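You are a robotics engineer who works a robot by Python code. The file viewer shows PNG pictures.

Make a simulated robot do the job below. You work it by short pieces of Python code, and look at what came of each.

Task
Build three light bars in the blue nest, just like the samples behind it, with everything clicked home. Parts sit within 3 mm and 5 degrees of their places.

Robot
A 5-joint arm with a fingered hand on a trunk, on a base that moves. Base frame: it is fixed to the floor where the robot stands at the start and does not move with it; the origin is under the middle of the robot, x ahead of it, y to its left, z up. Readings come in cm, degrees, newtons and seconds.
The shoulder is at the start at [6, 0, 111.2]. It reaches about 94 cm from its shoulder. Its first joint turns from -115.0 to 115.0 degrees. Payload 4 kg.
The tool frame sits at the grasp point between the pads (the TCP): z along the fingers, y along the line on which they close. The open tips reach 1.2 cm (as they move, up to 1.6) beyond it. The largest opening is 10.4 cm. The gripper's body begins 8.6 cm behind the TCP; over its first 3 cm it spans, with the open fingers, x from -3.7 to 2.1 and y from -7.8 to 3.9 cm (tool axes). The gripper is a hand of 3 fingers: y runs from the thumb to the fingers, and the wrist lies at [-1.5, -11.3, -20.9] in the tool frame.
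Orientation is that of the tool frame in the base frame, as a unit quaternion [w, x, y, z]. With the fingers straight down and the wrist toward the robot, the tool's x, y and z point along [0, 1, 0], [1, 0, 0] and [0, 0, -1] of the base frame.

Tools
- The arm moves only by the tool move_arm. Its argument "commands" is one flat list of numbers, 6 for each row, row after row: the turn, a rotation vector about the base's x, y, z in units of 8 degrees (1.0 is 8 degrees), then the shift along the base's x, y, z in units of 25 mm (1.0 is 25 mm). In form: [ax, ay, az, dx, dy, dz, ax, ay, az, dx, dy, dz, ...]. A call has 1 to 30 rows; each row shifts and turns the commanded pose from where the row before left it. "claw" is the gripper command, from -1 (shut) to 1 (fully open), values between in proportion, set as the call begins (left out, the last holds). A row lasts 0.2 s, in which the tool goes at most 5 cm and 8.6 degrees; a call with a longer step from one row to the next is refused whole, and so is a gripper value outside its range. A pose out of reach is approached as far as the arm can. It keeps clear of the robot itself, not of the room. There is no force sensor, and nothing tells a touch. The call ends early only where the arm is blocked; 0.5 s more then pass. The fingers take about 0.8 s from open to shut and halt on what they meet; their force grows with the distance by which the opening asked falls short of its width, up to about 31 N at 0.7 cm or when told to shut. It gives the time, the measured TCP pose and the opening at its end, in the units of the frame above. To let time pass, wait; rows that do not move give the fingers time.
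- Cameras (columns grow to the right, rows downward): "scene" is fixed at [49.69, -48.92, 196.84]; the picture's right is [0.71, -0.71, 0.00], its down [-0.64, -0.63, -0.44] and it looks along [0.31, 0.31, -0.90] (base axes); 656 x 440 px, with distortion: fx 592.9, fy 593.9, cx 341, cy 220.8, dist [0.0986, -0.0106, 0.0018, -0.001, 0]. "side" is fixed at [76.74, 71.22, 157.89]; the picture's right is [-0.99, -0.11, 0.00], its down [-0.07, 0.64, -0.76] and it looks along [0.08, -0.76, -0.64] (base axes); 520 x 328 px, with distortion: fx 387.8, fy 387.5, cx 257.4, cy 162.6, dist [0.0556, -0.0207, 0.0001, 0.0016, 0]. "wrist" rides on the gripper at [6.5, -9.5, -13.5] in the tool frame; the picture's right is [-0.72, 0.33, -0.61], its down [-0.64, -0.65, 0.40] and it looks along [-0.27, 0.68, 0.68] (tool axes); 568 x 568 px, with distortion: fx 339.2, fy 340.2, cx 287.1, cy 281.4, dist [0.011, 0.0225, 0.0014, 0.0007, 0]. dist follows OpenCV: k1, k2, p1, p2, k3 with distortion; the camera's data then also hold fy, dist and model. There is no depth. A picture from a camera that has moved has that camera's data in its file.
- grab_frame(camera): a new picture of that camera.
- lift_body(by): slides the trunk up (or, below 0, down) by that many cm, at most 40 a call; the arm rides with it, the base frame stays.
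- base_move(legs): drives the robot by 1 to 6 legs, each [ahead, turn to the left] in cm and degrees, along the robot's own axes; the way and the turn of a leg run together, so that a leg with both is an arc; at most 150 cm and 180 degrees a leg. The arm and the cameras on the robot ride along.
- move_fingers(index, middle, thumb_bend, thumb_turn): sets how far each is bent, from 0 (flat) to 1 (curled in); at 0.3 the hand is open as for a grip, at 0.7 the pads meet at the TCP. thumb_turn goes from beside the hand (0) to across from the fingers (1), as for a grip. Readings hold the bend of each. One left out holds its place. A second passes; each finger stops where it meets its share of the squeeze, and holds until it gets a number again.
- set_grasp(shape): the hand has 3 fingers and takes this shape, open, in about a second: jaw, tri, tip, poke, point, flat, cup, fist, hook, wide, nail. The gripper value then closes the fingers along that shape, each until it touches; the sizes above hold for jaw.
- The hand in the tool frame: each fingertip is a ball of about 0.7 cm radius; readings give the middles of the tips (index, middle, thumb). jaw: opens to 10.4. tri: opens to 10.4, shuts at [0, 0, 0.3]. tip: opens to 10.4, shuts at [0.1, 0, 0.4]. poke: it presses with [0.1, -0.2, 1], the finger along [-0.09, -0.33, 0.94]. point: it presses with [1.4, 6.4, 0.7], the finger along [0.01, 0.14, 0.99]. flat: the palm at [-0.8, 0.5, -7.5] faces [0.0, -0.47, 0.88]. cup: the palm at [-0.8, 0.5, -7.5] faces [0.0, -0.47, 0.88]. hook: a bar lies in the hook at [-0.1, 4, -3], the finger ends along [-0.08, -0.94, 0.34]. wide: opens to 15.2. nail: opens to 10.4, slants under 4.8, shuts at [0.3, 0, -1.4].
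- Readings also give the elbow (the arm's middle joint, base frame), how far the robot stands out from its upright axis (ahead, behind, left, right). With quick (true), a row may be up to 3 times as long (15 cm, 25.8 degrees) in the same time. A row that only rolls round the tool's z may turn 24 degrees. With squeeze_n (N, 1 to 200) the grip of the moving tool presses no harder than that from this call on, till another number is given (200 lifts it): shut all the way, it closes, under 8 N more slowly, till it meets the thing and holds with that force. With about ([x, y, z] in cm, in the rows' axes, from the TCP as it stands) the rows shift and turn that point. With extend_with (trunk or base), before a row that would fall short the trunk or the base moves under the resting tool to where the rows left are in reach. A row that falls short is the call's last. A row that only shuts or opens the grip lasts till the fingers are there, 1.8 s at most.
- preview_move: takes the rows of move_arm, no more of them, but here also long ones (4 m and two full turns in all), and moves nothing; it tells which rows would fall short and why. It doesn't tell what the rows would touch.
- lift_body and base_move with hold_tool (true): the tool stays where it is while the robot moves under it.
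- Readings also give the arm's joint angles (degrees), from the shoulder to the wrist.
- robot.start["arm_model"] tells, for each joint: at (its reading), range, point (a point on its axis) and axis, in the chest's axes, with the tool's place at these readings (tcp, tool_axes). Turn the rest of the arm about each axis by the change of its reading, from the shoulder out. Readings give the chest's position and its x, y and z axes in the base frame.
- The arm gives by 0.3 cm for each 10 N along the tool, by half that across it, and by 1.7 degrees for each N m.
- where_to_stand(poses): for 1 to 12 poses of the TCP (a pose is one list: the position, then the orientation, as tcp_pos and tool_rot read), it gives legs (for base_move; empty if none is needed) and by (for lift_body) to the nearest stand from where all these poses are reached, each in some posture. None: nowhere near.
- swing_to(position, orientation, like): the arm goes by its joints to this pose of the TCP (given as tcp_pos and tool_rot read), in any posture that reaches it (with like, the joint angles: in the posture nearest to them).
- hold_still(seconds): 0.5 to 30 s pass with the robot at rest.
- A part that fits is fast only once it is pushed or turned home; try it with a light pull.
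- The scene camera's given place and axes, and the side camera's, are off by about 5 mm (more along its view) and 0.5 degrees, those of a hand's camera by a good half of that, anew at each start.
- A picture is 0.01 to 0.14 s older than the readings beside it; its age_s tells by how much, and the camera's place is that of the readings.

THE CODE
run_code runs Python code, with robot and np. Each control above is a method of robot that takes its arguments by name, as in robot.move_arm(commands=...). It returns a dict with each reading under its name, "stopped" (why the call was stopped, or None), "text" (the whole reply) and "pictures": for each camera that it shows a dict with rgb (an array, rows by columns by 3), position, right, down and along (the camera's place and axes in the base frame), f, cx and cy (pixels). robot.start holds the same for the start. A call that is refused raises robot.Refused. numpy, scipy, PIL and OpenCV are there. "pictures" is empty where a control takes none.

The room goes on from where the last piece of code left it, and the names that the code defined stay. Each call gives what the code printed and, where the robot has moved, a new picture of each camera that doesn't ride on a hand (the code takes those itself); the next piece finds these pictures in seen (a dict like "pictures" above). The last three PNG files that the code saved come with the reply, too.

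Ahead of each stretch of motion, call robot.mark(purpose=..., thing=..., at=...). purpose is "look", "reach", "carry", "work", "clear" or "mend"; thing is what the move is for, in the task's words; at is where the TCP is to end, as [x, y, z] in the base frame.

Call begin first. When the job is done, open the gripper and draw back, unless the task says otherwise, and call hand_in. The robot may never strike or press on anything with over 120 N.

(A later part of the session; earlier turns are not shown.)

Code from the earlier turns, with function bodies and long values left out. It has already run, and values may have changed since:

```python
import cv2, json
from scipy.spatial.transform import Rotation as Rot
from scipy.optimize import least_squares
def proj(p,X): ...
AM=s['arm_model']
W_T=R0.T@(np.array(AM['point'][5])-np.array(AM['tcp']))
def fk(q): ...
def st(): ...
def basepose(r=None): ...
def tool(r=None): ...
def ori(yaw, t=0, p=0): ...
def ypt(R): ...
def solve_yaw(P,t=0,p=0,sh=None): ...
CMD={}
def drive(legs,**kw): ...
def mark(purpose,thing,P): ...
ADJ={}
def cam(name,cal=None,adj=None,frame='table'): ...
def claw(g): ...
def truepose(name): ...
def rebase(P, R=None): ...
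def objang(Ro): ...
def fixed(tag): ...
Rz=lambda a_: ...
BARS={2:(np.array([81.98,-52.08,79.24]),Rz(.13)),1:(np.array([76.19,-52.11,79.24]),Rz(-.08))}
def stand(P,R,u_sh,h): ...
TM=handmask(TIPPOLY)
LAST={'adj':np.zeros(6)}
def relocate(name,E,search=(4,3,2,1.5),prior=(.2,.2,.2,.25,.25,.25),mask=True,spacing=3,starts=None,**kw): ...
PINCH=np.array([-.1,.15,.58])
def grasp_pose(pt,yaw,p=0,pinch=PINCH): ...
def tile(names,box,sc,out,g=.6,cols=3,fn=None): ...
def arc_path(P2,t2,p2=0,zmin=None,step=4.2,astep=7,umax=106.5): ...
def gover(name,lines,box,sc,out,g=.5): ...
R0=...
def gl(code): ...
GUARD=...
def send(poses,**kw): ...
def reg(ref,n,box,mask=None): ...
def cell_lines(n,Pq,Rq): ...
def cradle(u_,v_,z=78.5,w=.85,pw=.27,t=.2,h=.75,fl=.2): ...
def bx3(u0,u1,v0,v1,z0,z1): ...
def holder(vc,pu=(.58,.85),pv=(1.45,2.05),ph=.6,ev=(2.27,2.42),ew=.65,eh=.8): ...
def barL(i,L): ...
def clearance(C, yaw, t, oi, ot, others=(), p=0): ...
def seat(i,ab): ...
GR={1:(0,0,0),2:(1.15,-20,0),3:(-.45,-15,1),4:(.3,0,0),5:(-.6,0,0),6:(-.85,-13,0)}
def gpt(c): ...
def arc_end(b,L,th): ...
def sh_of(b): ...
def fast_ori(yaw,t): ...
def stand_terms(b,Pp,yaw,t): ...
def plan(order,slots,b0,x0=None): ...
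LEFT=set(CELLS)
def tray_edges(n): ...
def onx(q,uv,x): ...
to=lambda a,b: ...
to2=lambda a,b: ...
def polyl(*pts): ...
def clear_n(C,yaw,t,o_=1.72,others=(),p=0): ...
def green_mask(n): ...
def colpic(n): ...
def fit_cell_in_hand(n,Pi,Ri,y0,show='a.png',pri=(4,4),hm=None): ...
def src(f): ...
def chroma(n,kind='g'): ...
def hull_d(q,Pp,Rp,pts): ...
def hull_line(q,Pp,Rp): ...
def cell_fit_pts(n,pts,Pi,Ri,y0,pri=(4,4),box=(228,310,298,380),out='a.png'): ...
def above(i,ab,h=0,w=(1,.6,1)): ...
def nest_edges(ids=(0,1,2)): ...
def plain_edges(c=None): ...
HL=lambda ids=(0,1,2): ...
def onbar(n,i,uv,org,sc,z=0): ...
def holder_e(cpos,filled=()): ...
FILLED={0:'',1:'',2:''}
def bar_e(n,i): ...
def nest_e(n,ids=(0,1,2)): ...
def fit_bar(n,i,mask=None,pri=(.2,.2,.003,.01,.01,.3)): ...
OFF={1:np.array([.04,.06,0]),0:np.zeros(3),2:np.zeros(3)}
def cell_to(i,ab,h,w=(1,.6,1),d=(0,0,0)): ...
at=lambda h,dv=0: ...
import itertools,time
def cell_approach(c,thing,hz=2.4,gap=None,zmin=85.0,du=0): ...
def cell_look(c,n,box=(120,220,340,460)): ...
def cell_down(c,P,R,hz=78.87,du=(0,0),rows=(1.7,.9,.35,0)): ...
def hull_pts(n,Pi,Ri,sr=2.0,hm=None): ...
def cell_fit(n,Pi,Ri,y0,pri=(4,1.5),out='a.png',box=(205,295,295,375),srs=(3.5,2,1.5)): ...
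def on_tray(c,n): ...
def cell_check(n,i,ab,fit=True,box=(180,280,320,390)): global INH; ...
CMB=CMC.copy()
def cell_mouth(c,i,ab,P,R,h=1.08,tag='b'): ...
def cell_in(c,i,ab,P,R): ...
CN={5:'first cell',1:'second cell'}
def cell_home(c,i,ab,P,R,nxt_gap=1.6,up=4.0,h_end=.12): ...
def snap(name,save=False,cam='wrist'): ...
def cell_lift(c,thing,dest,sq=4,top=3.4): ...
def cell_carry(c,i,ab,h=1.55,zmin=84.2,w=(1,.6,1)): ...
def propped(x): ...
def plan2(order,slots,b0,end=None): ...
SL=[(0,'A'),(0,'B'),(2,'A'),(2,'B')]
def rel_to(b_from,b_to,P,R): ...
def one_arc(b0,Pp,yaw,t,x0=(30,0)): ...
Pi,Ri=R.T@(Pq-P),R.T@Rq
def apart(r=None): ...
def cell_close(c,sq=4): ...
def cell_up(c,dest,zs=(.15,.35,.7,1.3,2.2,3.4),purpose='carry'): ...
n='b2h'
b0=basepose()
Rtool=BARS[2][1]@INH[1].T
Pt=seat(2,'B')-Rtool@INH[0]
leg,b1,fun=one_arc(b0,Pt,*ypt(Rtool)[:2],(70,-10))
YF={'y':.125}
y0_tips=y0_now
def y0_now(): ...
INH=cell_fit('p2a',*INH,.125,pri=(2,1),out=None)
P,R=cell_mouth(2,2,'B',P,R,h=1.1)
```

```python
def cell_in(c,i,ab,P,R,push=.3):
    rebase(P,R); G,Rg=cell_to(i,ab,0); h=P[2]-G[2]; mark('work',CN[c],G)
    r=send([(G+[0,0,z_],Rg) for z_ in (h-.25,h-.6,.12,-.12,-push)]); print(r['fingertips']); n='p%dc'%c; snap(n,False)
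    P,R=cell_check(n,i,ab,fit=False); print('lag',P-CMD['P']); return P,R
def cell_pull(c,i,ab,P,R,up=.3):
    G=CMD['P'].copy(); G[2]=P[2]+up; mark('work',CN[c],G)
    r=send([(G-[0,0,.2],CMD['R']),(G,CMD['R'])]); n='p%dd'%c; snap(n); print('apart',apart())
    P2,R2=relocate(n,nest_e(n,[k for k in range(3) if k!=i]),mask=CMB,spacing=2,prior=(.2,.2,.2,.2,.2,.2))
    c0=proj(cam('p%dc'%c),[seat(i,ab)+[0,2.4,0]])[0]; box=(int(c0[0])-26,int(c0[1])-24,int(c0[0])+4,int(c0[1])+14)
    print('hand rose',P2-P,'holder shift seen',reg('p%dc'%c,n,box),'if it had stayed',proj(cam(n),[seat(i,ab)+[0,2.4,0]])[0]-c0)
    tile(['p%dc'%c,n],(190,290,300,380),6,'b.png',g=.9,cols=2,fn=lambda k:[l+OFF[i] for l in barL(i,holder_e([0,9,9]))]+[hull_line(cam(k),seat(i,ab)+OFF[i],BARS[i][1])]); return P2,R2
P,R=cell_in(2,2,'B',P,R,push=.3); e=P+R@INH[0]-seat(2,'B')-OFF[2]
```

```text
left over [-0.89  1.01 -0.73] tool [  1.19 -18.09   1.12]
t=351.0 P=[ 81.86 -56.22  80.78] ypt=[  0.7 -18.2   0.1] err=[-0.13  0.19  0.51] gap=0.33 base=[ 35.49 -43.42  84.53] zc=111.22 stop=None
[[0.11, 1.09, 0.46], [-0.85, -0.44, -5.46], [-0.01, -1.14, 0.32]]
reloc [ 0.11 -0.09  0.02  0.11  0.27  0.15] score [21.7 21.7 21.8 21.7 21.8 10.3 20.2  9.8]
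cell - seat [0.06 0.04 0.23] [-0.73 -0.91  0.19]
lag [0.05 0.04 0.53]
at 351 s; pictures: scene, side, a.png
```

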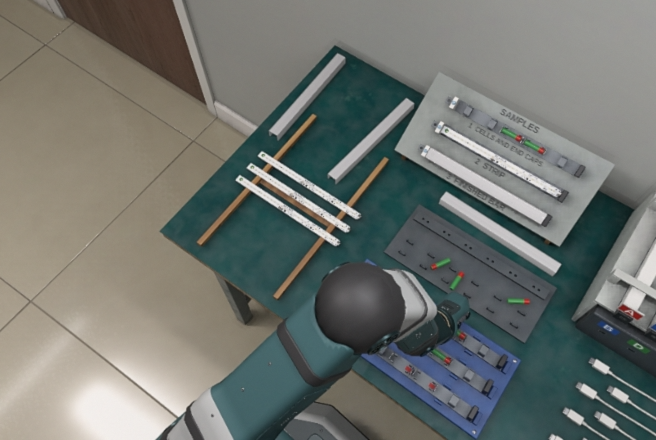

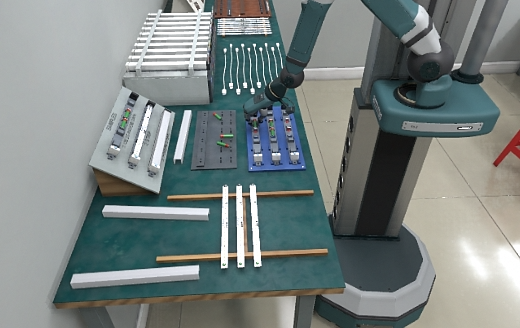

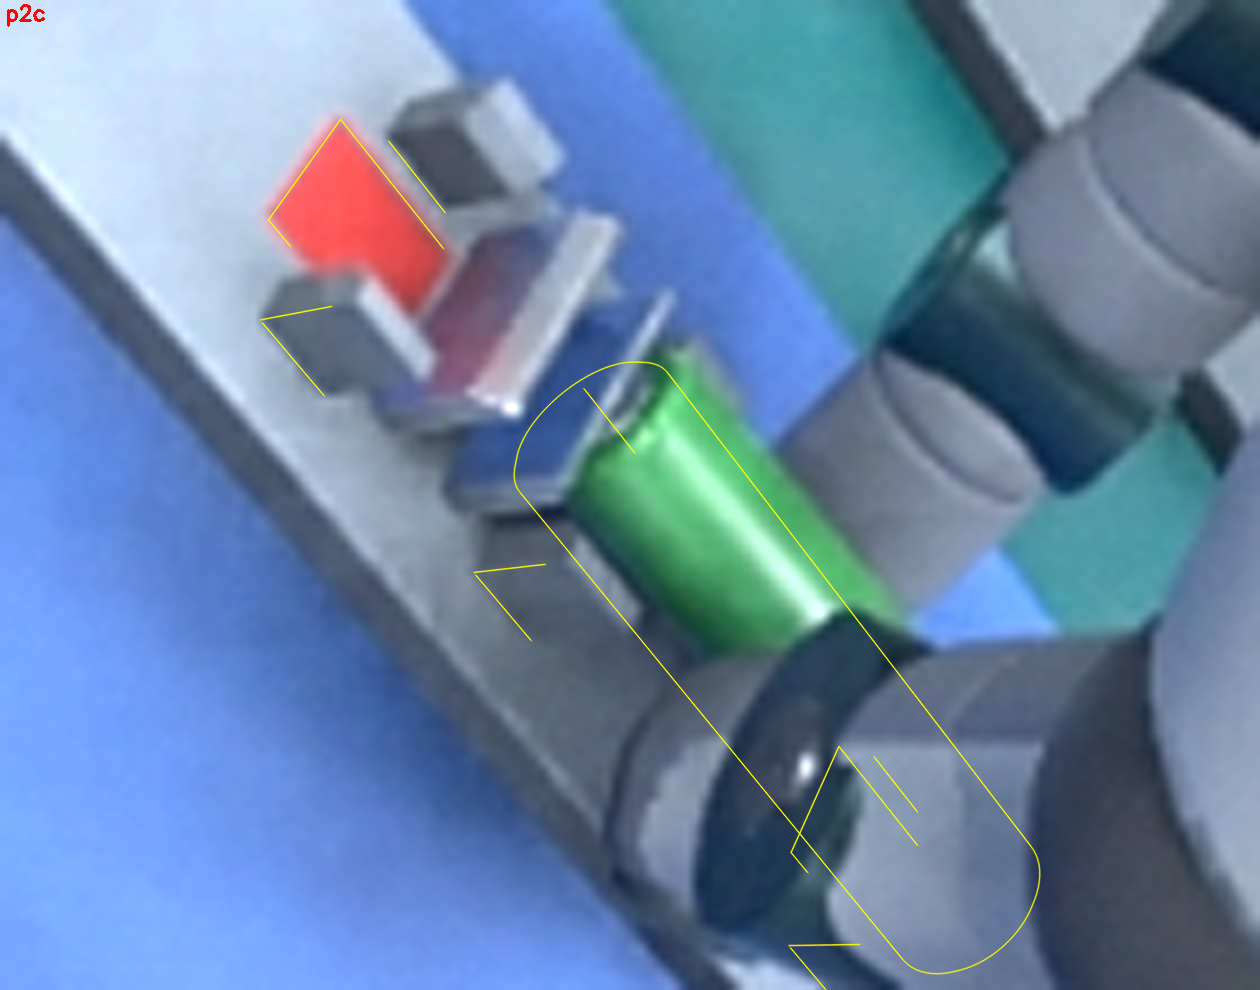

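```python
def cell_let(c,i,ab,P,R):
    Rg=CMD['R']; S_=seat(i,ab)+OFF[i]; at=lambda h:S_+[0,0,h]-Rg@PINCH; G=CMD['P'].copy(); G[2]=P[2]+.02
    mark('work',CN[c],at(.7))
    r=send([(G,Rg)]); r=send([(G,Rg)],claw=claw(1.4))
    r=send([(G+[0,0,.6],Rg),(at(1.45),Rg)]); n='p%dr'%c; snap(n); print(r['fingertips'])
    P,R=relocate(n,nest_e(n),mask=CMB|TM,spacing=2,prior=(.2,.2,.2,.2,.2,.2)); print('pinch - seat',P+R@PINCH-S_)
    gover(n,[l+OFF[i] for l in barL(i,holder_e([0,9,9]))]+[hull_line(cam(n),S_,BARS[i][1])],(180,290,320,410),8,'a.png',g=.9); return P,R
P,R=cell_let(2,2,'B',P,R)
```

```text
t=351.6 P=[ 81.83 -56.22  80.82] ypt=[  0.8 -18.    0.2] err=[-0.16  0.2   0.  ] gap=0.32 base=[ 35.61 -43.46  84.52] zc=111.19 stop=None
t=352.9 P=[ 81.89 -56.3   80.77] ypt=[  0.9 -18.1   0.5] err=[-0.09  0.11 -0.05] gap=1.47 base=[ 35.64 -43.46  84.53] zc=111.21 stop=None
t=353.8 P=[ 81.93 -56.33  81.86] ypt=[  0.9 -18.1   0.5] err=[-0.03  0.09 -0.06] gap=1.4 base=[ 35.63 -43.46  84.53] zc=111.21 stop=None
[[-0.01, 1.41, 0.38], [-0.92, -0.41, -4.69], [0.02, -1.51, 0.29]]
reloc [ 0.02 -0.09 -0.02  0.06  0.39  0.09] score [22.3 22.3 13.8 20.7 15.1 22.3 22.3]
pinch - seat [0.05 0.04 1.34]
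at 354 s; pictures: scene, side, a.png
```

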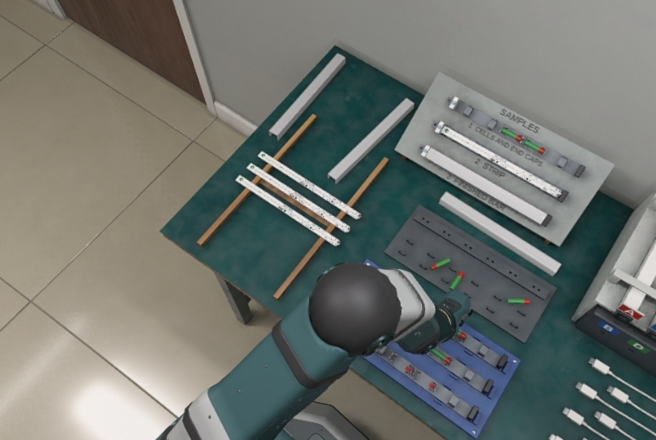

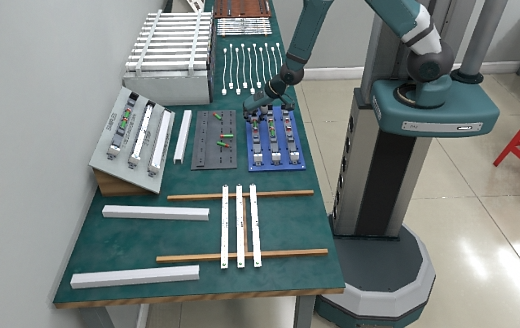

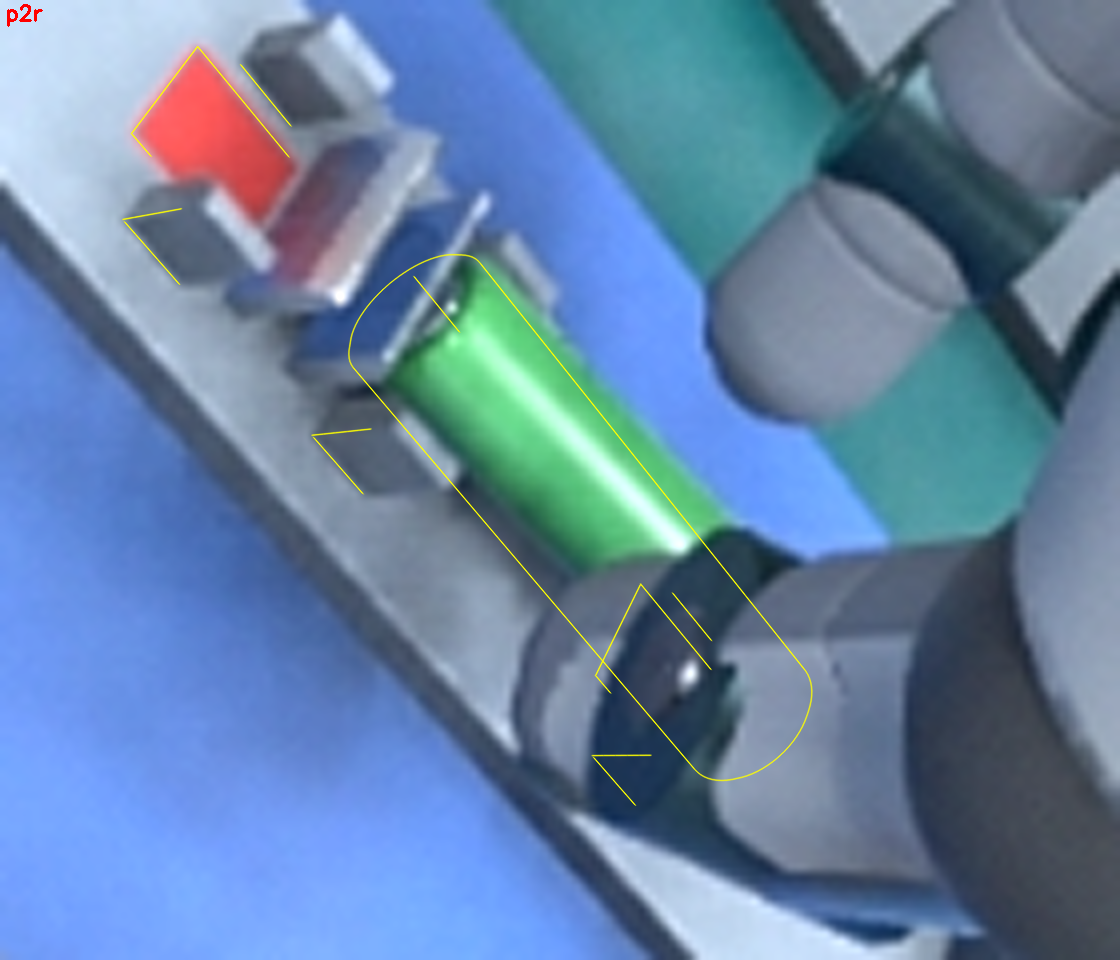

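```python
n='p2r'; q=cam(n); S_=seat(2,'B')+OFF[2]
pp=np.array([(490,268),(560,345),(640,437),(722,525),(470,482),(520,530),(570,570)])
pts=(pp+.5)/8-.5+[180,290]
for du in (-.05,0,.05):
    o=least_squares(lambda x:hull_d(q,S_+[du,0,x[0]],Rot.from_euler('x',x[1],degrees=True).as_matrix(),pts),[.2,-4]); print(du,o.x,o.fun.round(2))
fixed('n6'); tile(['n6scene'],(425,325,485,385),14,'b.png',g=.9,cols=1,fn=lambda k:[hull_line(cam(k),S_,BARS[2][1])])
tile(['b2j'],(50,430,110,500),12,'c.png',g=.9,cols=1)
tile(['b2j'],(180,340,240,400),12,'a.png',g=.9,cols=1)
```

```text
-0.05 [ 0.35 -6.39] [-0.06 -0.2  -0.7  -0.68 -0.08 -0.35 -1.33]
0 [ 0.28 -6.33] [-0.03 -0.17 -0.66 -0.62 -0.01 -0.29 -1.27]
0.05 [ 0.21 -6.27] [-0.   -0.13 -0.61 -0.57  0.05 -0.23 -1.22]
at 354 s; pictures: b.png, c.png, a.png
```

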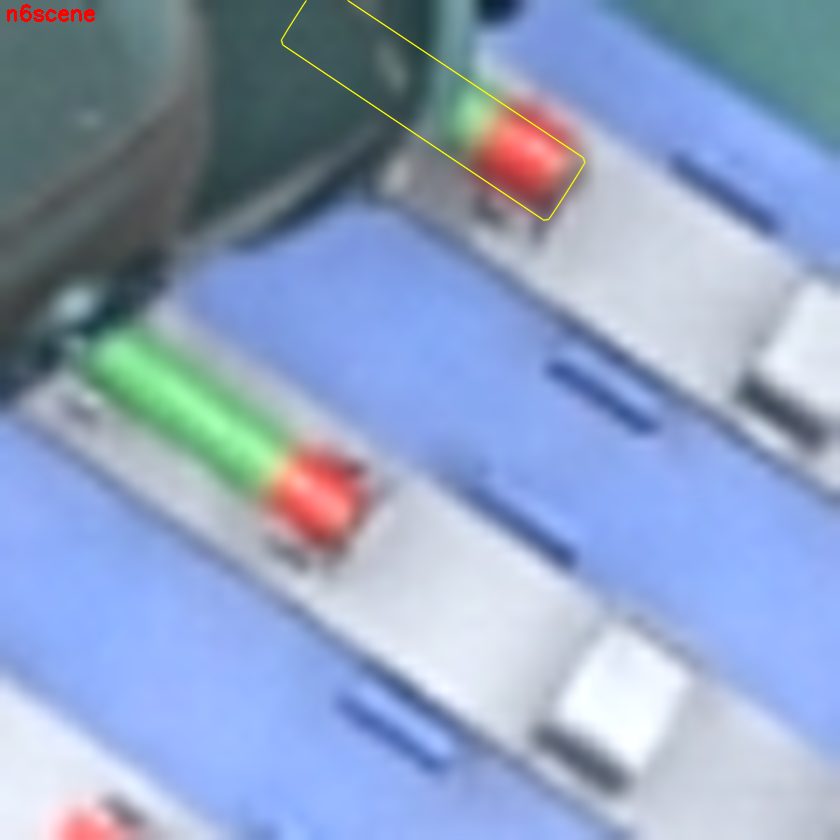

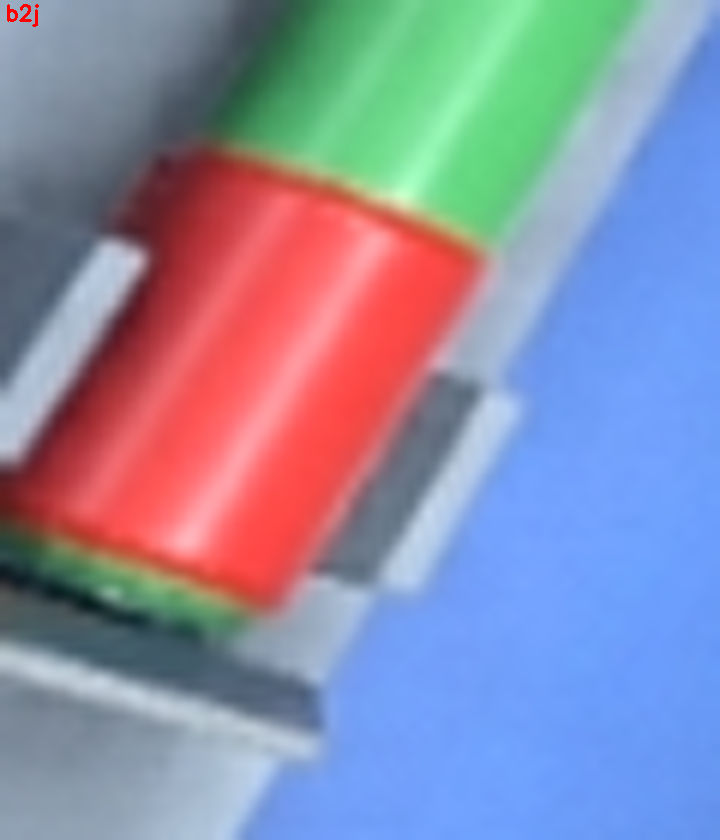

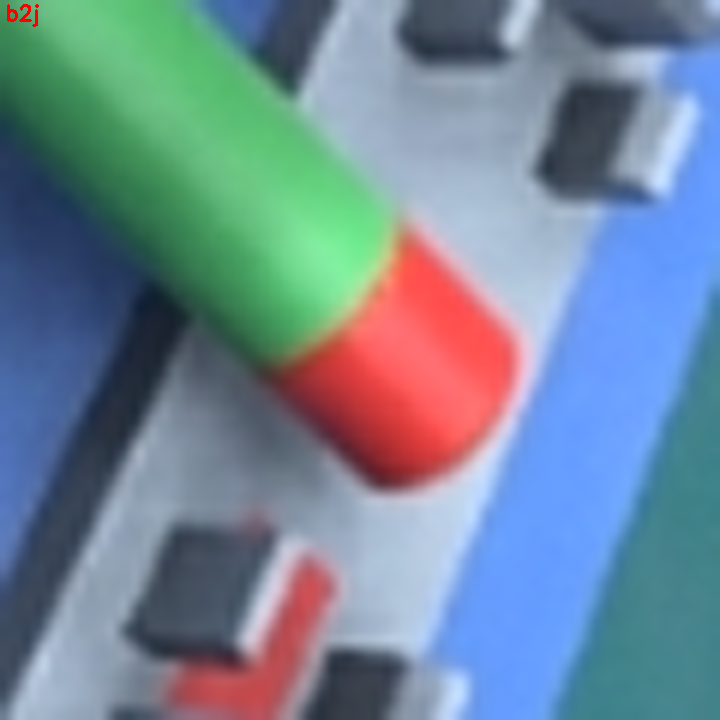

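```python
def cell_press(c,i,ab,P,R,dv=0,h0=1.3,h_end=.12):
    rebase(P,CMD['R']); Rg=CMD['R']; S_=seat(i,ab)+OFF[i]; at=lambda h:S_+[0,dv,h]-Rg@PINCH
    e=ypt(Rg); Rg=ori(solve_yaw(at(.7),e[1],e[2]),e[1],e[2]) if abs(e[0])<90 else Rg; mark('work',CN[c],at(.7))
    r=send([(at(h0),Rg)]*2,claw=-1,squeeze_n=25); print(r['fingertips'])
    r=send([(at(h),Rg) for h in (h0-.3,.85,.45,h_end)]); n='p%de'%c; snap(n,False); print(r['fingertips'])
    P,R=relocate(n,nest_e(n),mask=CMB,spacing=2,prior=(.2,.2,.2,.2,.2,.2)); print('pinch - seat',P+R@PINCH-S_,'lag',P-CMD['P'])
    gover(n,[l+OFF[i] for l in barL(i,holder_e([0,9,9]))]+[hull_line(cam(n),S_,BARS[i][1])],(180,280,320,400),8,'a.png',g=.9); return P,R
P,R=cell_press(2,2,'B',P,R,dv=-.6,h0=1.55)
```

```text
t=354.8 P=[ 81.89 -56.79  81.99] ypt=[  0.4 -18.1   0.4] err=[-0.07  0.23 -0.03] gap=0.01 base=[ 35.64 -43.47  84.53] zc=111.21 stop=None
[[0.25, 0.69, 0.33], [-0.92, -0.41, -4.69], [-0.03, -0.71, 0.3]]
t=356.1 P=[ 81.96 -56.88  81.17] ypt=[  0.2 -18.1   0.2] err=[-0.    0.14  0.58] gap=0.01 base=[ 35.56 -43.43  84.53] zc=111.23 stop=None
[[0.22, 0.32, 0.37], [-0.98, -0.3, -5.82], [-0.38, -0.28, 0.18]]
reloc [ 0.05 -0.1   0.07 -0.11  0.53  0.06] score [21.7 21.7 21.7 20.7 21.7]
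pinch - seat [ 0.18 -0.61  0.77] lag [ 0.18 -0.    0.65]
at 356 s; pictures: scene, side, a.png
```

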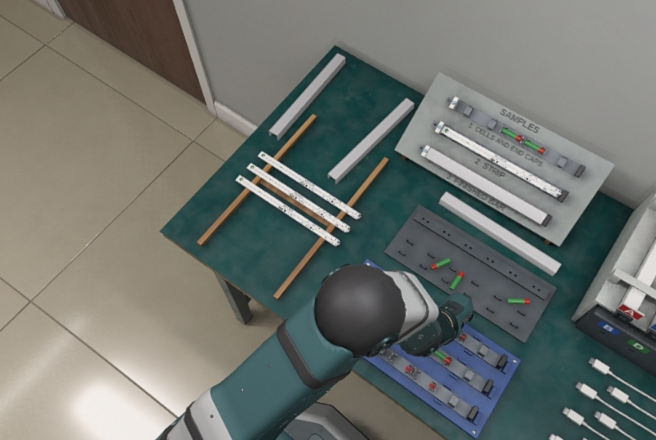

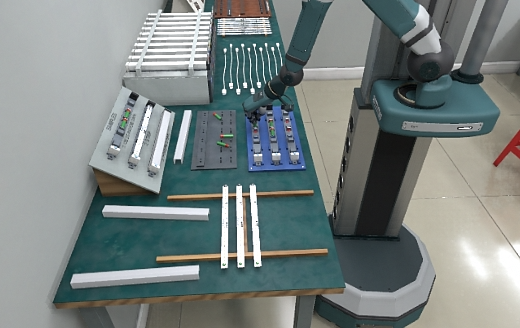

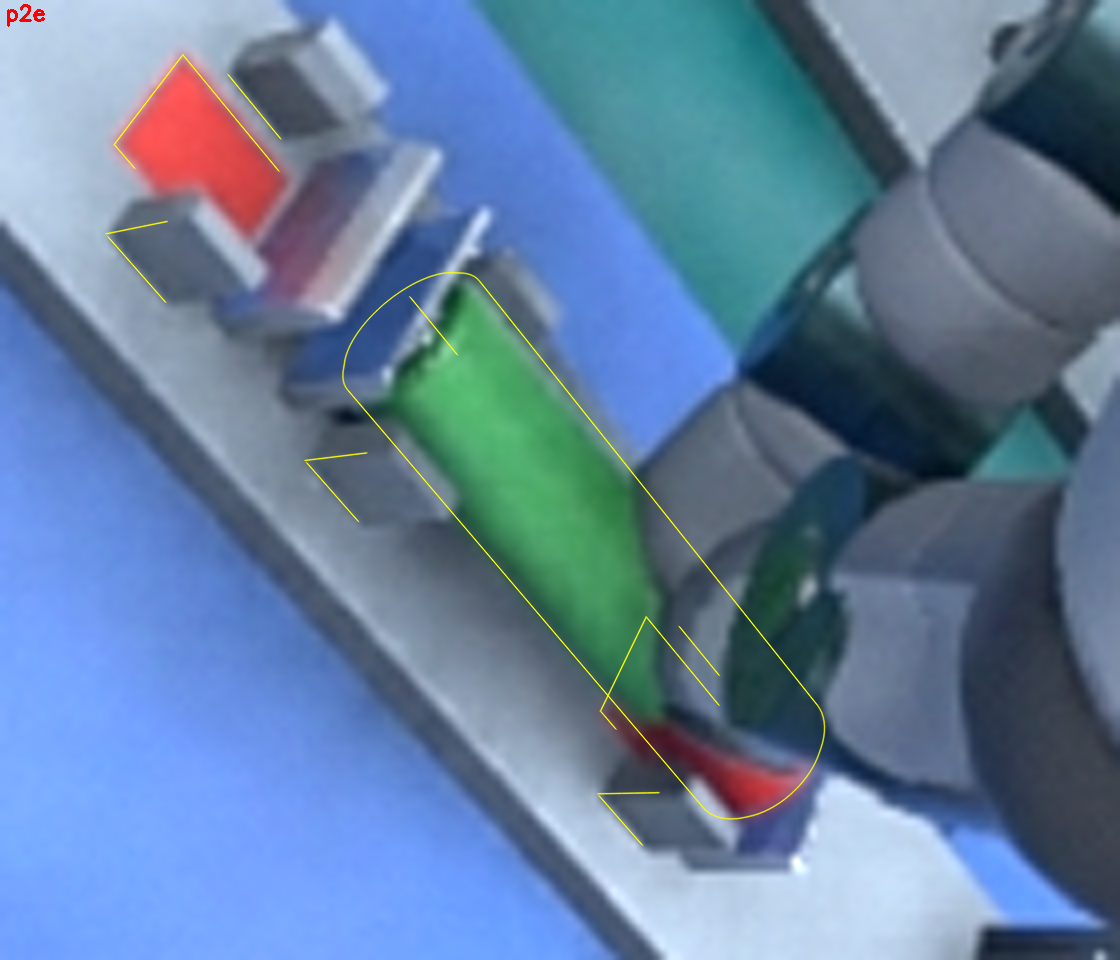

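```python
def cell_off(c,i,ab,gap=1.45,up=4.4):
    G=CMD['P'].copy(); Rn=CMD['R']; mark('clear',CN[c],G+[0,0,up]); FILLED[i]+=ab
    r=send([(G+[0,0,z_],Rn) for z_ in (.9,2.4,up)],**({} if gap is None else dict(claw=claw(gap)))); n='p%df'%c; snap(n); print(r['fingertips'])
    P,R=relocate(n,nest_e(n),mask=CMB|TM,spacing=2,prior=(.2,.2,.2,.2,.2,.2))
    for k in range(3):
        Pb,Rb=fit_bar(n,k,mask=CMB|TM); print(k,Pb-BARS[k][0],objang(Rb)[0]-objang(BARS[k][1])[0])
    gover(n,[hull_line(cam(n),seat(i,ab)+OFF[i],BARS[i][1])],(120,270,320,440),5,'a.png',g=.9); return P,R
P,R=cell_off(2,2,'B'); YF['y']=None
GR0=dict(GR)
def best_grips(c,ts,flip,oi=1.42,ot=1.45):
    out=[]
    for s_ in np.arange(-1.0,1.01,.1):
        for sk in range(-18,19,3):
            GR[c]=(s_,sk,flip); Cp,yw=gpt(c)
            for t_ in ts:
                for du in (-.15,0,.15):
                    C_=Cp+Rz(yw)@[du,0,0]-[0,0,.12]; cl=clearance(C_,yw,t_,oi,ot,others=[k for k in LEFT if k!=c])-[0,.05]
                    cl2=clearance(Cp-[0,0,.12],yw,t_,1.05,1.05)-[0,.05]
                    out.append((s_,sk,t_,du,*cl,*cl2))
    GR[c]=GR0[c]; return np.array(out)
GG={c:best_grips(c,ts,f_) for c,ts,f_ in ((3,(-25,-12),1),(6,(-15,0,10),0),(4,(-37,),0))}
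for c,A_ in GG.items():
    print('cell',c)
    for sk in (0,3,6,9,12,15,18):
        S_=A_[(np.abs(A_[:,1])==sk)&(A_[:,4:].min(1)>.08)]
        if len(S_): S_=S_[np.abs(S_[:,0])<=np.abs(S_[:,0]).min()+.01]; print('  ',S_[S_[:,4:].min(1).argmax()].round(2))
```

```text
t=357.2 P=[ 81.85 -56.83  85.11] ypt=[  0.3 -18.2   0.5] err=[-0.11  0.18  0.12] gap=1.5 base=[ 35.65 -43.48  84.52] zc=111.21 stop=None
[[0.09, 1.4, 0.41], [-0.76, -0.48, -4.68], [0.0, -1.43, 0.39]]
reloc [ 0.08 -0.15  0.16 -0.29  0.64 -0.02] score [21.8 20.5 21.8 20.5 21.8]
0 [-0.  0.  0.] -9.26342336171615e-16
1 [-0.   -0.54 -0.  ] 0.034751315268093566
2 [ 0. -0. -0.] -0.03520839510522021
cell 3
   [ -0.4   -9.   -12.     0.15   0.12   0.22   0.1    0.27]
   [ -0.3  -12.   -12.     0.15   0.12   0.39   0.09   0.42]
   [ -0.2  -15.   -12.     0.     0.09   0.54   0.09   0.56]
   [ -0.2  -18.   -12.    -0.15   0.18   0.4    0.17   0.62]
cell 6
   [ 0.9   0.   10.    0.15  0.44  0.1   0.75  0.26]
   [ 0.8   3.   10.    0.15  0.53  0.11  0.84  0.24]
   [ 0.7   6.   10.    0.15  0.63  0.11  0.92  0.22]
   [ 0.6   9.   10.    0.15  0.73  0.09  1.01  0.2 ]
   [ 0.5  12.   10.    0.15  0.83  0.08  1.11  0.19]
   [ 0.5  15.   10.    0.15  0.91  0.16  1.17  0.25]
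   [ 0.4  18.   10.    0.15  1.03  0.15  1.28  0.24]
cell 4
   [  0.2    0.   -37.     0.15   0.16   0.2    0.19   0.35]
   [ -0.    -3.   -37.     0.15   0.11   0.11   0.13   0.3 ]
   [ -0.    -6.   -37.     0.15   0.23   0.12   0.21   0.33]
   [ -0.    -9.   -37.     0.15   0.35   0.15   0.3    0.36]
   [ -0.   -12.   -37.     0.15   0.48   0.18   0.4    0.4 ]
   [ -0.   -15.   -37.     0.15   0.43   0.23   0.51   0.45]
   [ -0.   -18.   -37.     0.15   0.35   0.28   0.54   0.5 ]
at 357 s; pictures: scene, side, a.png
```

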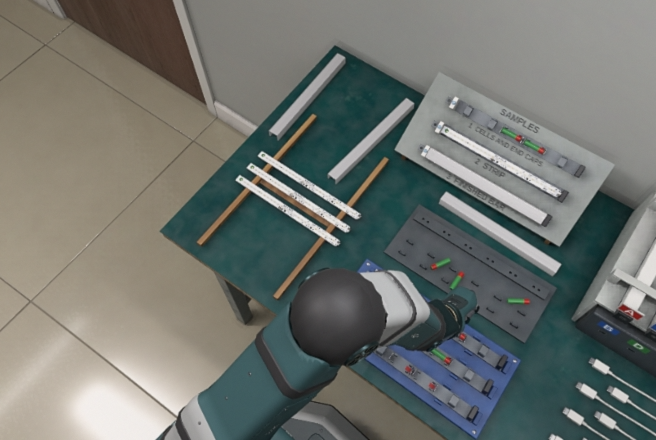

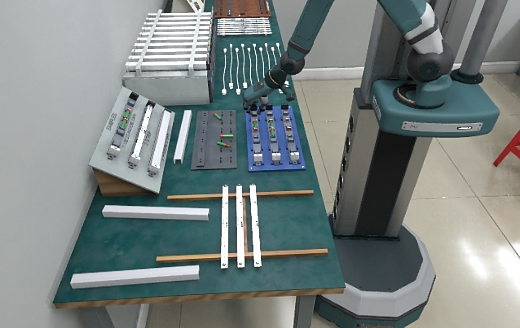

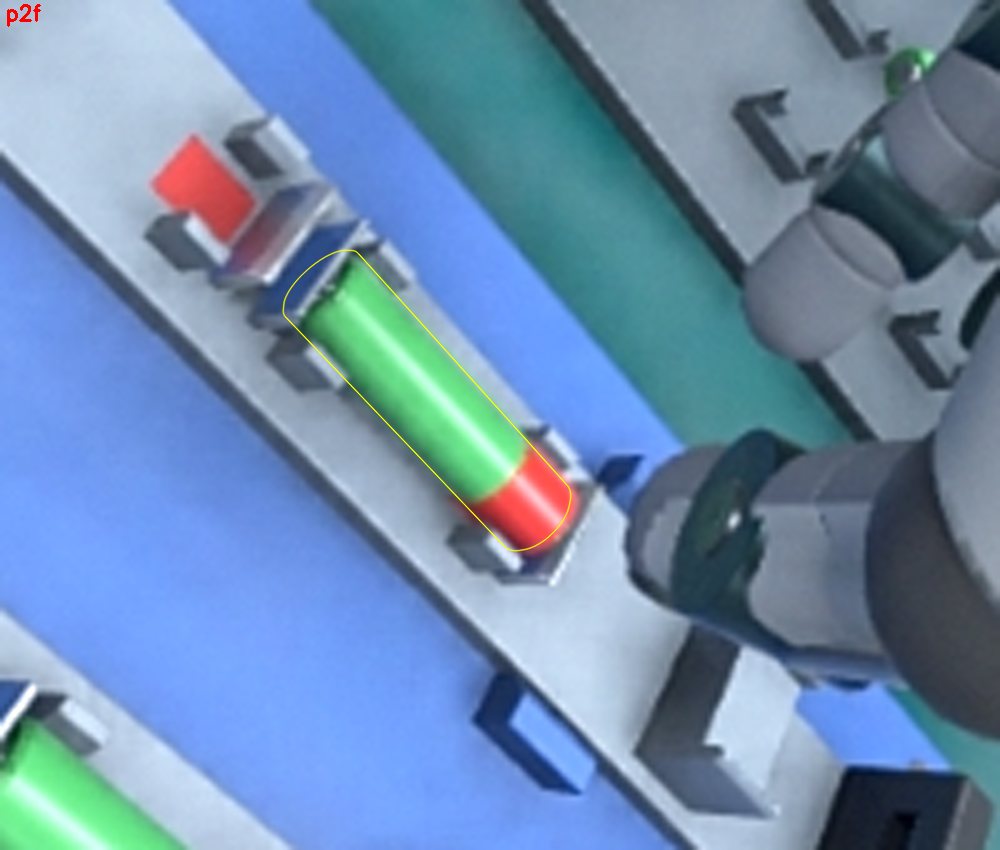

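```python
gover('p2f',nest_e('p2f'),(0,150,400,568),3,'a.png',g=.9)
tile(['b5m'],(200,410,340,560),7,'b.png',g=.8,cols=1,fn=lambda k:tray_edges(k))
```

```text
at 357 s; pictures: a.png, b.png
```

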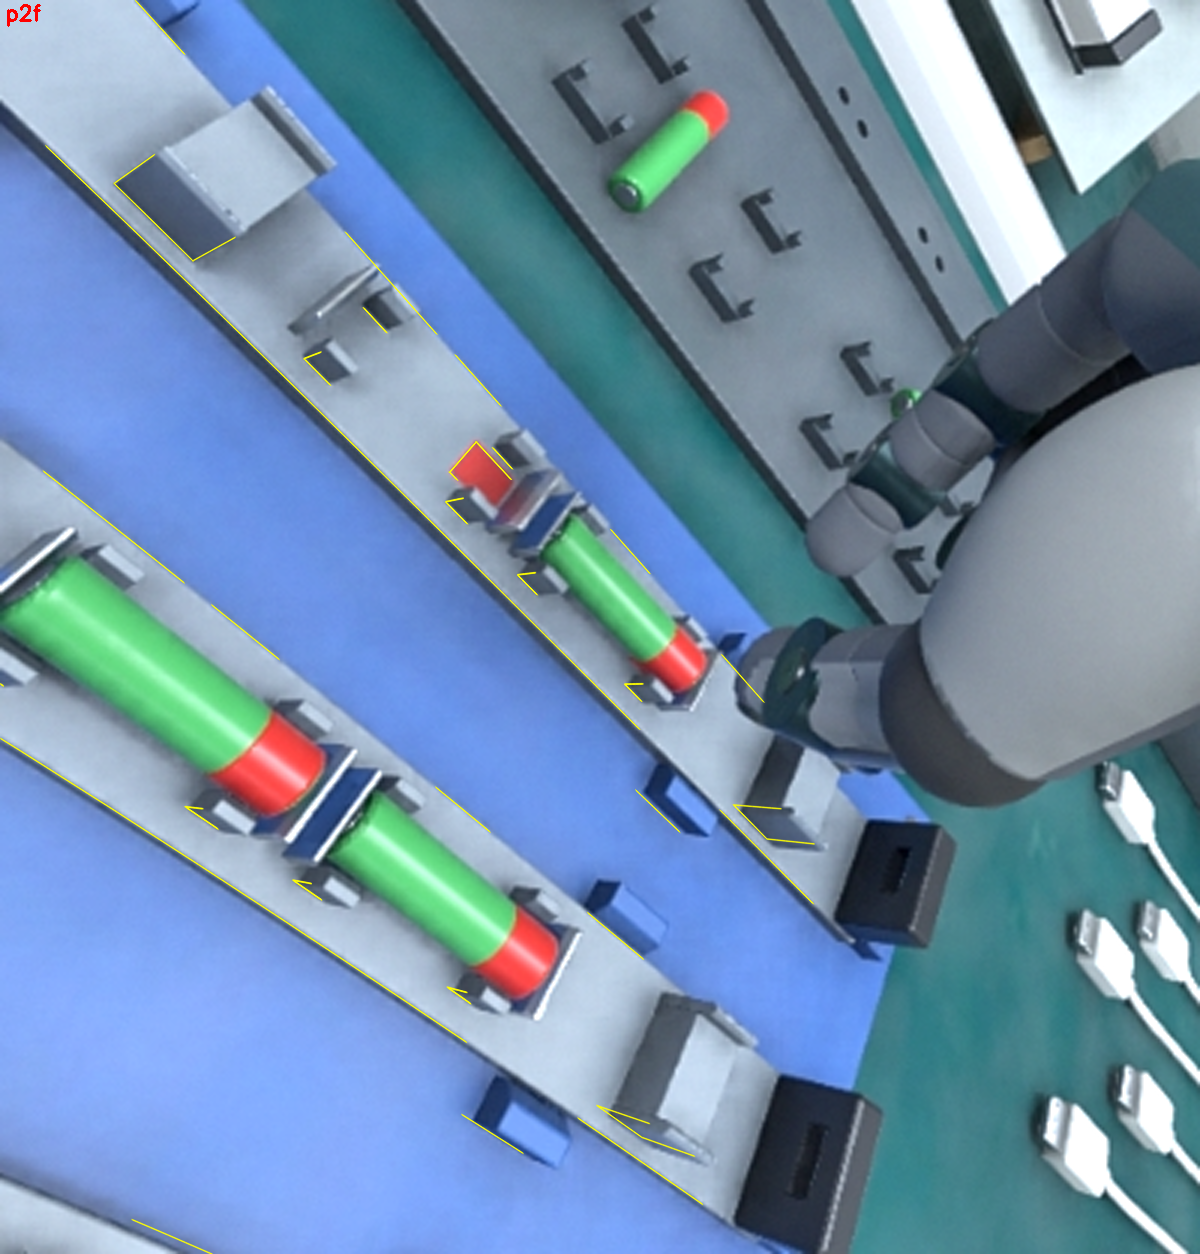

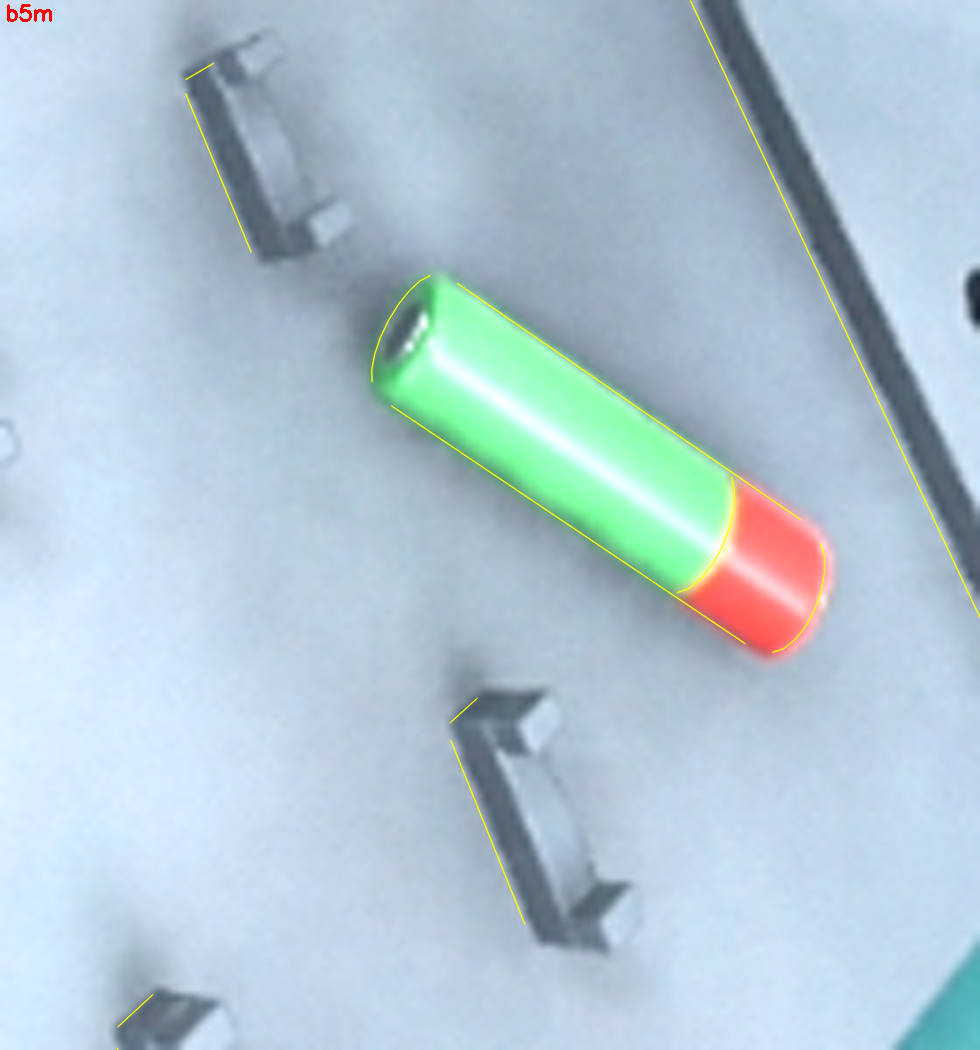

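```python
LAST['adj']=np.zeros(6)
A_=best_grips(6,(-20,-10,0),0)
for t_ in (-20,-10,0):
  for sg in (-1,1):
    for sk in (0,3,6,9,12):
        S_=A_[(np.abs(A_[:,1])==sk)&(A_[:,4:].min(1)>.06)&(A_[:,2]==t_)&(A_[:,0]*sg>0)]
        if len(S_): S_=S_[np.abs(S_[:,0])<=np.abs(S_[:,0]).min()+.01]; print('  ',S_[S_[:,4:].min(1).argmax()].round(2))
for t_ in (-12,-16,-20):
    for s_,sk in ((-.4,-9),(-.45,-9),(-.45,-11),(-.5,-8)):
        GR[3]=(s_,sk,1); Cp,yw=gpt(3); print(t_,s_,sk,clearance(Cp+Rz(yw)@[.1,0,0]-[0,0,.12],yw,t_,1.42,1.45,others=(4,)).round(2))
```

```text
[ -0.9    0.   -20.     0.15   1.42   0.07   1.71   0.21]
   [ -0.9   -3.   -20.     0.15   1.34   0.14   1.7    0.27]
   [ -0.8   -6.   -20.     0.15   1.22   0.11   1.59   0.24]
   [ -0.7   -9.   -20.     0.15   1.11   0.09   1.48   0.22]
   [ -0.6  -12.   -20.     0.15   1.01   0.07   1.38   0.2 ]
   [  1.     6.   -20.     0.15   0.69   0.07   1.04   0.14]
   [  0.9    9.   -20.     0.15   0.82   0.07   1.15   0.12]
   [  0.8   12.   -20.     0.15   0.95   0.06   1.28   0.1 ]
   [ -1.     0.   -10.     0.15   1.4    0.09   1.62   0.23]
   [ -0.9   -3.   -10.     0.15   1.29   0.08   1.64   0.21]
   [ -0.8   -6.   -10.     0.15   1.18   0.07   1.54   0.19]
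   [ -0.7   -9.   -10.     0.15   1.08   0.07   1.44   0.17]
   [ -0.7  -12.   -10.     0.15   1.03   0.14   1.39   0.23]
   [  1.     3.   -10.     0.15   0.57   0.1    0.91   0.21]
   [  0.9    6.   -10.     0.15   0.69   0.1    1.02   0.19]
   [  0.8    9.   -10.     0.15   0.8    0.1    1.13   0.17]
   [  0.7   12.   -10.     0.15   0.93   0.09   1.24   0.15]
   [-1.   -3.    0.    0.15  1.25  0.09  1.59  0.21]
   [-0.9  -6.    0.    0.15  1.16  0.08  1.5   0.19]
   [-0.8  -9.    0.    0.15  1.07  0.07  1.42  0.17]
   [ -0.7  -12.     0.     0.15   0.99   0.06   1.34   0.15]
   [1.   0.   0.   0.15 0.46 0.11 0.79 0.25]
   [0.9  3.   0.   0.15 0.56 0.11 0.88 0.23]
   [0.8  6.   0.   0.15 0.66 0.12 0.98 0.22]
   [0.7  9.   0.   0.15 0.78 0.11 1.08 0.2 ]
   [ 0.6  12.    0.    0.15  0.9   0.1   1.19  0.18]
-12 -0.4 -9 [0.11 0.27]
-12 -0.45 -9 [0.16 0.22]
-12 -0.45 -11 [0.22 0.27]
-12 -0.5 -8 [0.17 0.15]
-16 -0.4 -9 [0.08 0.27]
-16 -0.45 -9 [0.13 0.22]
-16 -0.45 -11 [0.2  0.27]
-16 -0.5 -8 [0.14 0.15]
-20 -0.4 -9 [0.05 0.27]
-20 -0.45 -9 [0.1  0.22]
-20 -0.45 -11 [0.17 0.27]
-20 -0.5 -8 [0.12 0.15]
at 357 s; pictures: none, as the robot has not moved
```

```python
GR[3]=(-.45,-10,1); GR[6]=(-.75,-9,0); GR[4]=(.15,-3,0)
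TASK={6:(*gpt(6),0,-6.),3:(*gpt(3),0,173.),4:(*gpt(4),0,-2.)}
b0=basepose(); out=[]
for order in ([3,6,4],[6,3,4],[6,4,3],[3,4,6]):
    for s3 in itertools.permutations([(0,'A'),(0,'B'),(2,'A')]):
        if s3[order.index(3)][0]==0: out.append(plan2(order,s3,b0))
out.sort(key=lambda x:x[0])
for c_,o_ in out[:4]:
    print(round(c_,1))
    for o in o_: print('  ',o)
def ik(P,R,bp=None,zc=None,q0=None):
    bp=basepose() if bp is None else bp; zc=st()['chest position'][2] if zc is None else zc
    C=Rz(bp[2]); Pc=C.T@(np.array(P)-np.array([bp[0],bp[1],zc])); Rc=C.T@R; w=Pc+Rc@W_T-np.array([6,0,0]); best=None
    def f(x):
        p_,R_=fk([x[0],x[1],0,x[2],0,x[3],x[4]]); return np.r_[p_-Pc,10*Rot.from_matrix(R_@Rc.T).as_rotvec()]
    for x0 in [q0] if q0 is not None else [[-np.degrees(np.arctan2(w[1],w[0])),40,100,a_,b_] for a_,b_ in ((0,0),(0,-45),(60,150),(60,-150))]:
        o=least_squares(f,x0,bounds=([-180,-18,2,-130,-200],[180,155,147,130,200]))
        if best is None or o.cost<best.cost-1e-6: best=o
    return best.x,np.linalg.norm(best.fun)
o=[x for x in out[0][1] if x[0]==3][0]
print(ik(TASK[3][0]+[0,0,.6],ori(TASK[3][1],o[2]),np.array(o[4])),ik(seat(*o[1])+[0,0,.8],ori(173,o[2]),np.array(o[5])))
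```

```text
30.3
   (3, (0, 'A'), -21.7, [-37.0, -4.0, 42.0, -8.0], [30.9, -80.2, 80.9], [40.4, -39.5, 72.9])
   (6, (0, 'B'), 0.8, [-66.0, 8.0, 44.0, 13.0], [25.6, -104.0, 81.2], [27.5, -60.5, 93.8])
   (4, (2, 'A'), -33.4, [-59.0, 18.0, 96.0, -44.0], [40.5, -117.8, 111.9], [40.6, -24.1, 68.0])
31.2
   (3, (0, 'B'), -25.5, [-32.0, -6.0, 34.0, -9.0], [31.0, -75.1, 78.7], [40.3, -42.7, 69.3])
   (6, (0, 'A'), 0.7, [-63.0, 14.0, 49.0, 9.0], [25.4, -104.1, 83.5], [27.3, -55.1, 92.0])
   (4, (2, 'A'), -33.4, [-64.0, 20.0, 96.0, -44.0], [40.6, -117.8, 111.8], [40.6, -24.2, 68.1])
35.2
   (6, (0, 'A'), 0.9, [-58.0, 5.0, 46.0, 12.0], [32.4, -101.4, 89.1], [28.3, -55.2, 101.2])
   (3, (0, 'B'), -18.9, [-29.0, -7.0, 41.0, -19.0], [32.3, -84.3, 94.5], [35.8, -43.7, 75.7])
   (4, (2, 'A'), -33.3, [-76.0, 36.0, 96.0, -44.0], [40.6, -117.8, 111.7], [40.7, -24.2, 68.2])
35.9
   (6, (0, 'B'), 2.9, [-63.0, 3.0, 43.0, 14.0], [31.0, -106.0, 87.0], [28.1, -62.8, 100.8])
   (3, (0, 'A'), -15.8, [-27.0, 0.0, 51.0, -22.0], [33.2, -89.3, 101.2], [33.1, -39.1, 79.2])
   (4, (2, 'A'), -33.3, [-80.0, 32.0, 96.0, -44.0], [40.6, -117.8, 111.7], [40.7, -24.3, 68.2])
(array([ 59.85, 126.96,  12.31, -97.09, 100.79]), np.float64(9.43685116157862)) (array([101.43,  96.57,  63.57, 130.  , -71.69]), np.float64(14.838192116823596))
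at 357 s; pictures: none, as the robot has not moved
```

```python
P,R=tool(); qn=st()['joint angles']; bp=basepose(); C=Rz(bp[2])
print(qn,fk(qn),C.T@(P-[bp[0],bp[1],st()['chest position'][2]]),C.T@R,R0,robot.start['arm_model']['tool_axes'],GUARD.keys())
```

```text
[107.0, 33.2, 0.0, 126.8, 0.0, -20.2, -28.8] (array([ -8.88, -47.34, -26.13]), array([[ 0.25, -0.91,  0.32],
       [ 0.96,  0.28,  0.02],
       [-0.11,  0.3 ,  0.95]])) [ -8.88 -47.26 -26.1 ] [[ 0.95  0.1  -0.31]
 [ 0.1  -1.   -0.02]
 [-0.31 -0.01 -0.95]] [[ 0. -1.  0.]
 [ 1.  0.  0.]
 [ 0.  0.  1.]] [[0.9304, 0.3664, 0.0061], [0.3664, -0.9305, 0.0001], [0.0057, 0.0021, -1.0]] dict_keys(['Rt', 'AM', 'R0', 'TH', 'RD', 'W_T', 'A_T', 'C0', 'M0', 'CAL', 'HP', 'CAPD', 'TM', 'CM', 'BARS', 'PICS', 'ADJ', 'CMD', 'LAST', 'PINCH'])
at 357 s; pictures: none, as the robot has not moved
```

```python
FKR=Rot.from_matrix(np.array(AM['tool_axes']).T).as_matrix()
_AX=[np.array(AM['axis'][i])/np.linalg.norm(AM['axis'][i]) if i in (0,1,3,5,6) else None for i in range(7)]
def fk(q):
    Rm=np.eye(3); t=np.zeros(3)
    for i in (0,1,3,5,6):
        p=np.array(AM['point'][i]); Ri=Rot.from_rotvec(_AX[i]*np.radians(q[i]-AM['at'][i])).as_matrix(); t=t+Rm@(p-Ri@p); Rm=Rm@Ri
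    return Rm@np.array(AM['tcp'])+t, Rm@FKR
print(fk(qn)[1])
for t_,yp,bb,sl in ((-21.7,173,(40.4,-39.5,72.9),(0,'A')),):
    print(ik(TASK[3][0]+[0,0,.6],ori(TASK[3][1],t_),np.array([30.9,-80.2,80.9])),ik(seat(*sl)+[0,0,.8],ori(yp,t_),np.array(bb)))
for t_ in (-10,-14,-18,-22):
  for yp in (173,180):
    for us in (32,38):
        Pp=seat(0,'A')+[0,0,.8]; Rp=ori(yp,t_); bb=stand(Pp,Rp,us,80); print(t_,yp,bb,*ik(Pp,Rp,bb))
```

```text
[[ 0.95  0.1  -0.31]
 [ 0.1  -1.   -0.02]
 [-0.31 -0.01 -0.95]]
(array([ 56.31,  57.61,  86.03,  -5.73, -33.49]), np.float64(0.002787804886607558)) (array([105.93,  47.93, 106.69,  67.47, 146.6 ]), np.float64(0.013114704377766732))
-10 173 [ 30.96 -42.77  80.  ] [ 99.99  53.03  92.27  72.84 163.66] 0.0013214628156523799
-10 173 [ 36.96 -44.95  80.  ] [ 99.99  46.65 107.18  64.31 163.66] 0.0015388155930895619
-10 180 [ 30.96 -47.91  80.  ] [ 92.99  51.39  96.    70.75 163.66] 0.0014376991542817913
-10 180 [ 36.96 -49.29  80.  ] [ 92.99  45.52 109.96  62.66 163.66] 0.0016968590812858635
-14 173 [ 30.96 -39.42  80.  ] [104.81  55.19  87.89  76.12 157.49] 0.0012942557959547127
-14 173 [ 36.96 -42.19  80.  ] [104.81  48.25 103.9   67.05 157.49] 0.00149534098141338
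-14 180 [ 30.96 -44.85  80.  ] [ 97.81  52.94  92.96  73.3  157.49] 0.0014191636412636192
-14 180 [ 36.96 -46.77  80.  ] [ 97.81  46.73 107.59  64.88 157.48] 0.001662840470490842
-18 173 [ 30.96 -36.06  80.  ] [109.31  58.05  82.23  80.29 151.63] 0.0012583268458310783
-18 173 [ 36.96 -39.43  80.  ] [109.31  50.35  99.76  70.47 151.63] 0.001443410644125997
-18 180 [ 30.96 -41.84  80.  ] [102.31  55.04  88.94  76.59 151.63] 0.0013901153109008965
-18 180 [ 36.96 -44.31  80.  ] [102.31  48.37 104.5   67.7  151.63] 0.0016181012203186852
-22 173 [ 30.96 -32.7   80.  ] [113.44  61.69  75.13  85.4  146.12] 0.0012145789038907244
-22 173 [ 36.96 -36.67  80.  ] [113.44  52.94  94.75  74.54 146.12] 0.0013842886767108206
-22 180 [ 30.96 -38.92  80.  ] [106.44  57.69  83.94  80.59 146.12] 0.001351645797841936
-22 180 [ 36.96 -41.9   80.  ] [106.45  50.4  100.74  71.08 146.12] 0.0015641745370240368
at 357 s; pictures: none, as the robot has not moved
```

```python
CN[3]='fourth cell'; Cp,yw=gpt(3); Rp=ori(yw,-17); Gp=Cp-Rp@PINCH
b0=basepose(); leg,b1,fun=one_arc(b0,Gp,yw,-17,(-40,0)); print(leg,b1,fun)
mark('reach',CN[3],Gp); r=drive([leg])
G,Rg=grasp_pose(Cp+[0,0,3.7],yw,0); ps=arc_path(G,ypt(Rg)[1],0,zmin=85,step=4.2,astep=7.5); print(np.array([np.r_[p,ypt(R)] for p,R in ps]))
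```

```text
[-43.49   1.86] [ 32.19 -86.83  86.38] [ 0.02  0.    0.    0.    0.    0.   -1.74  0.15]
t=360.1 P=[ 78.58 -99.34  84.94] ypt=[  1.9 -18.    0.6] err=[0. 0. 0.] gap=1.51 base=[ 31.97 -87.2   86.06] zc=111.18 stop=None
[[ 80.06 -97.66  84.96   4.07 -17.96   0.41]
 [ 82.7  -94.57  84.98   7.9  -17.87   0.15]
 [ 85.11 -91.29  85.    11.71 -17.78   0.02]
 [ 87.24 -87.83  85.    15.51 -17.69   0.  ]
 [ 89.1  -84.22  85.    19.23 -17.6    0.  ]
 [ 90.68 -80.47  85.    22.87 -17.51   0.  ]
 [ 91.99 -76.62  85.    26.43 -17.43  -0.  ]
 [ 93.01 -72.68  85.    29.92 -17.35   0.  ]
 [ 93.76 -68.69  85.    33.33 -17.26   0.  ]
 [ 94.22 -64.65  85.    36.68 -17.19   0.  ]
 [ 94.43 -60.59  84.97  39.97 -17.11   0.  ]
 [ 94.36 -56.53  84.76  43.19 -17.03   0.  ]
 [ 94.04 -52.5   84.33  46.35 -16.96   0.  ]
 [ 93.58 -48.5   83.78  49.41 -16.88   0.  ]
 [ 93.37 -46.7   83.53  50.75 -16.85   0.  ]]
at 360 s; pictures: scene, side
```

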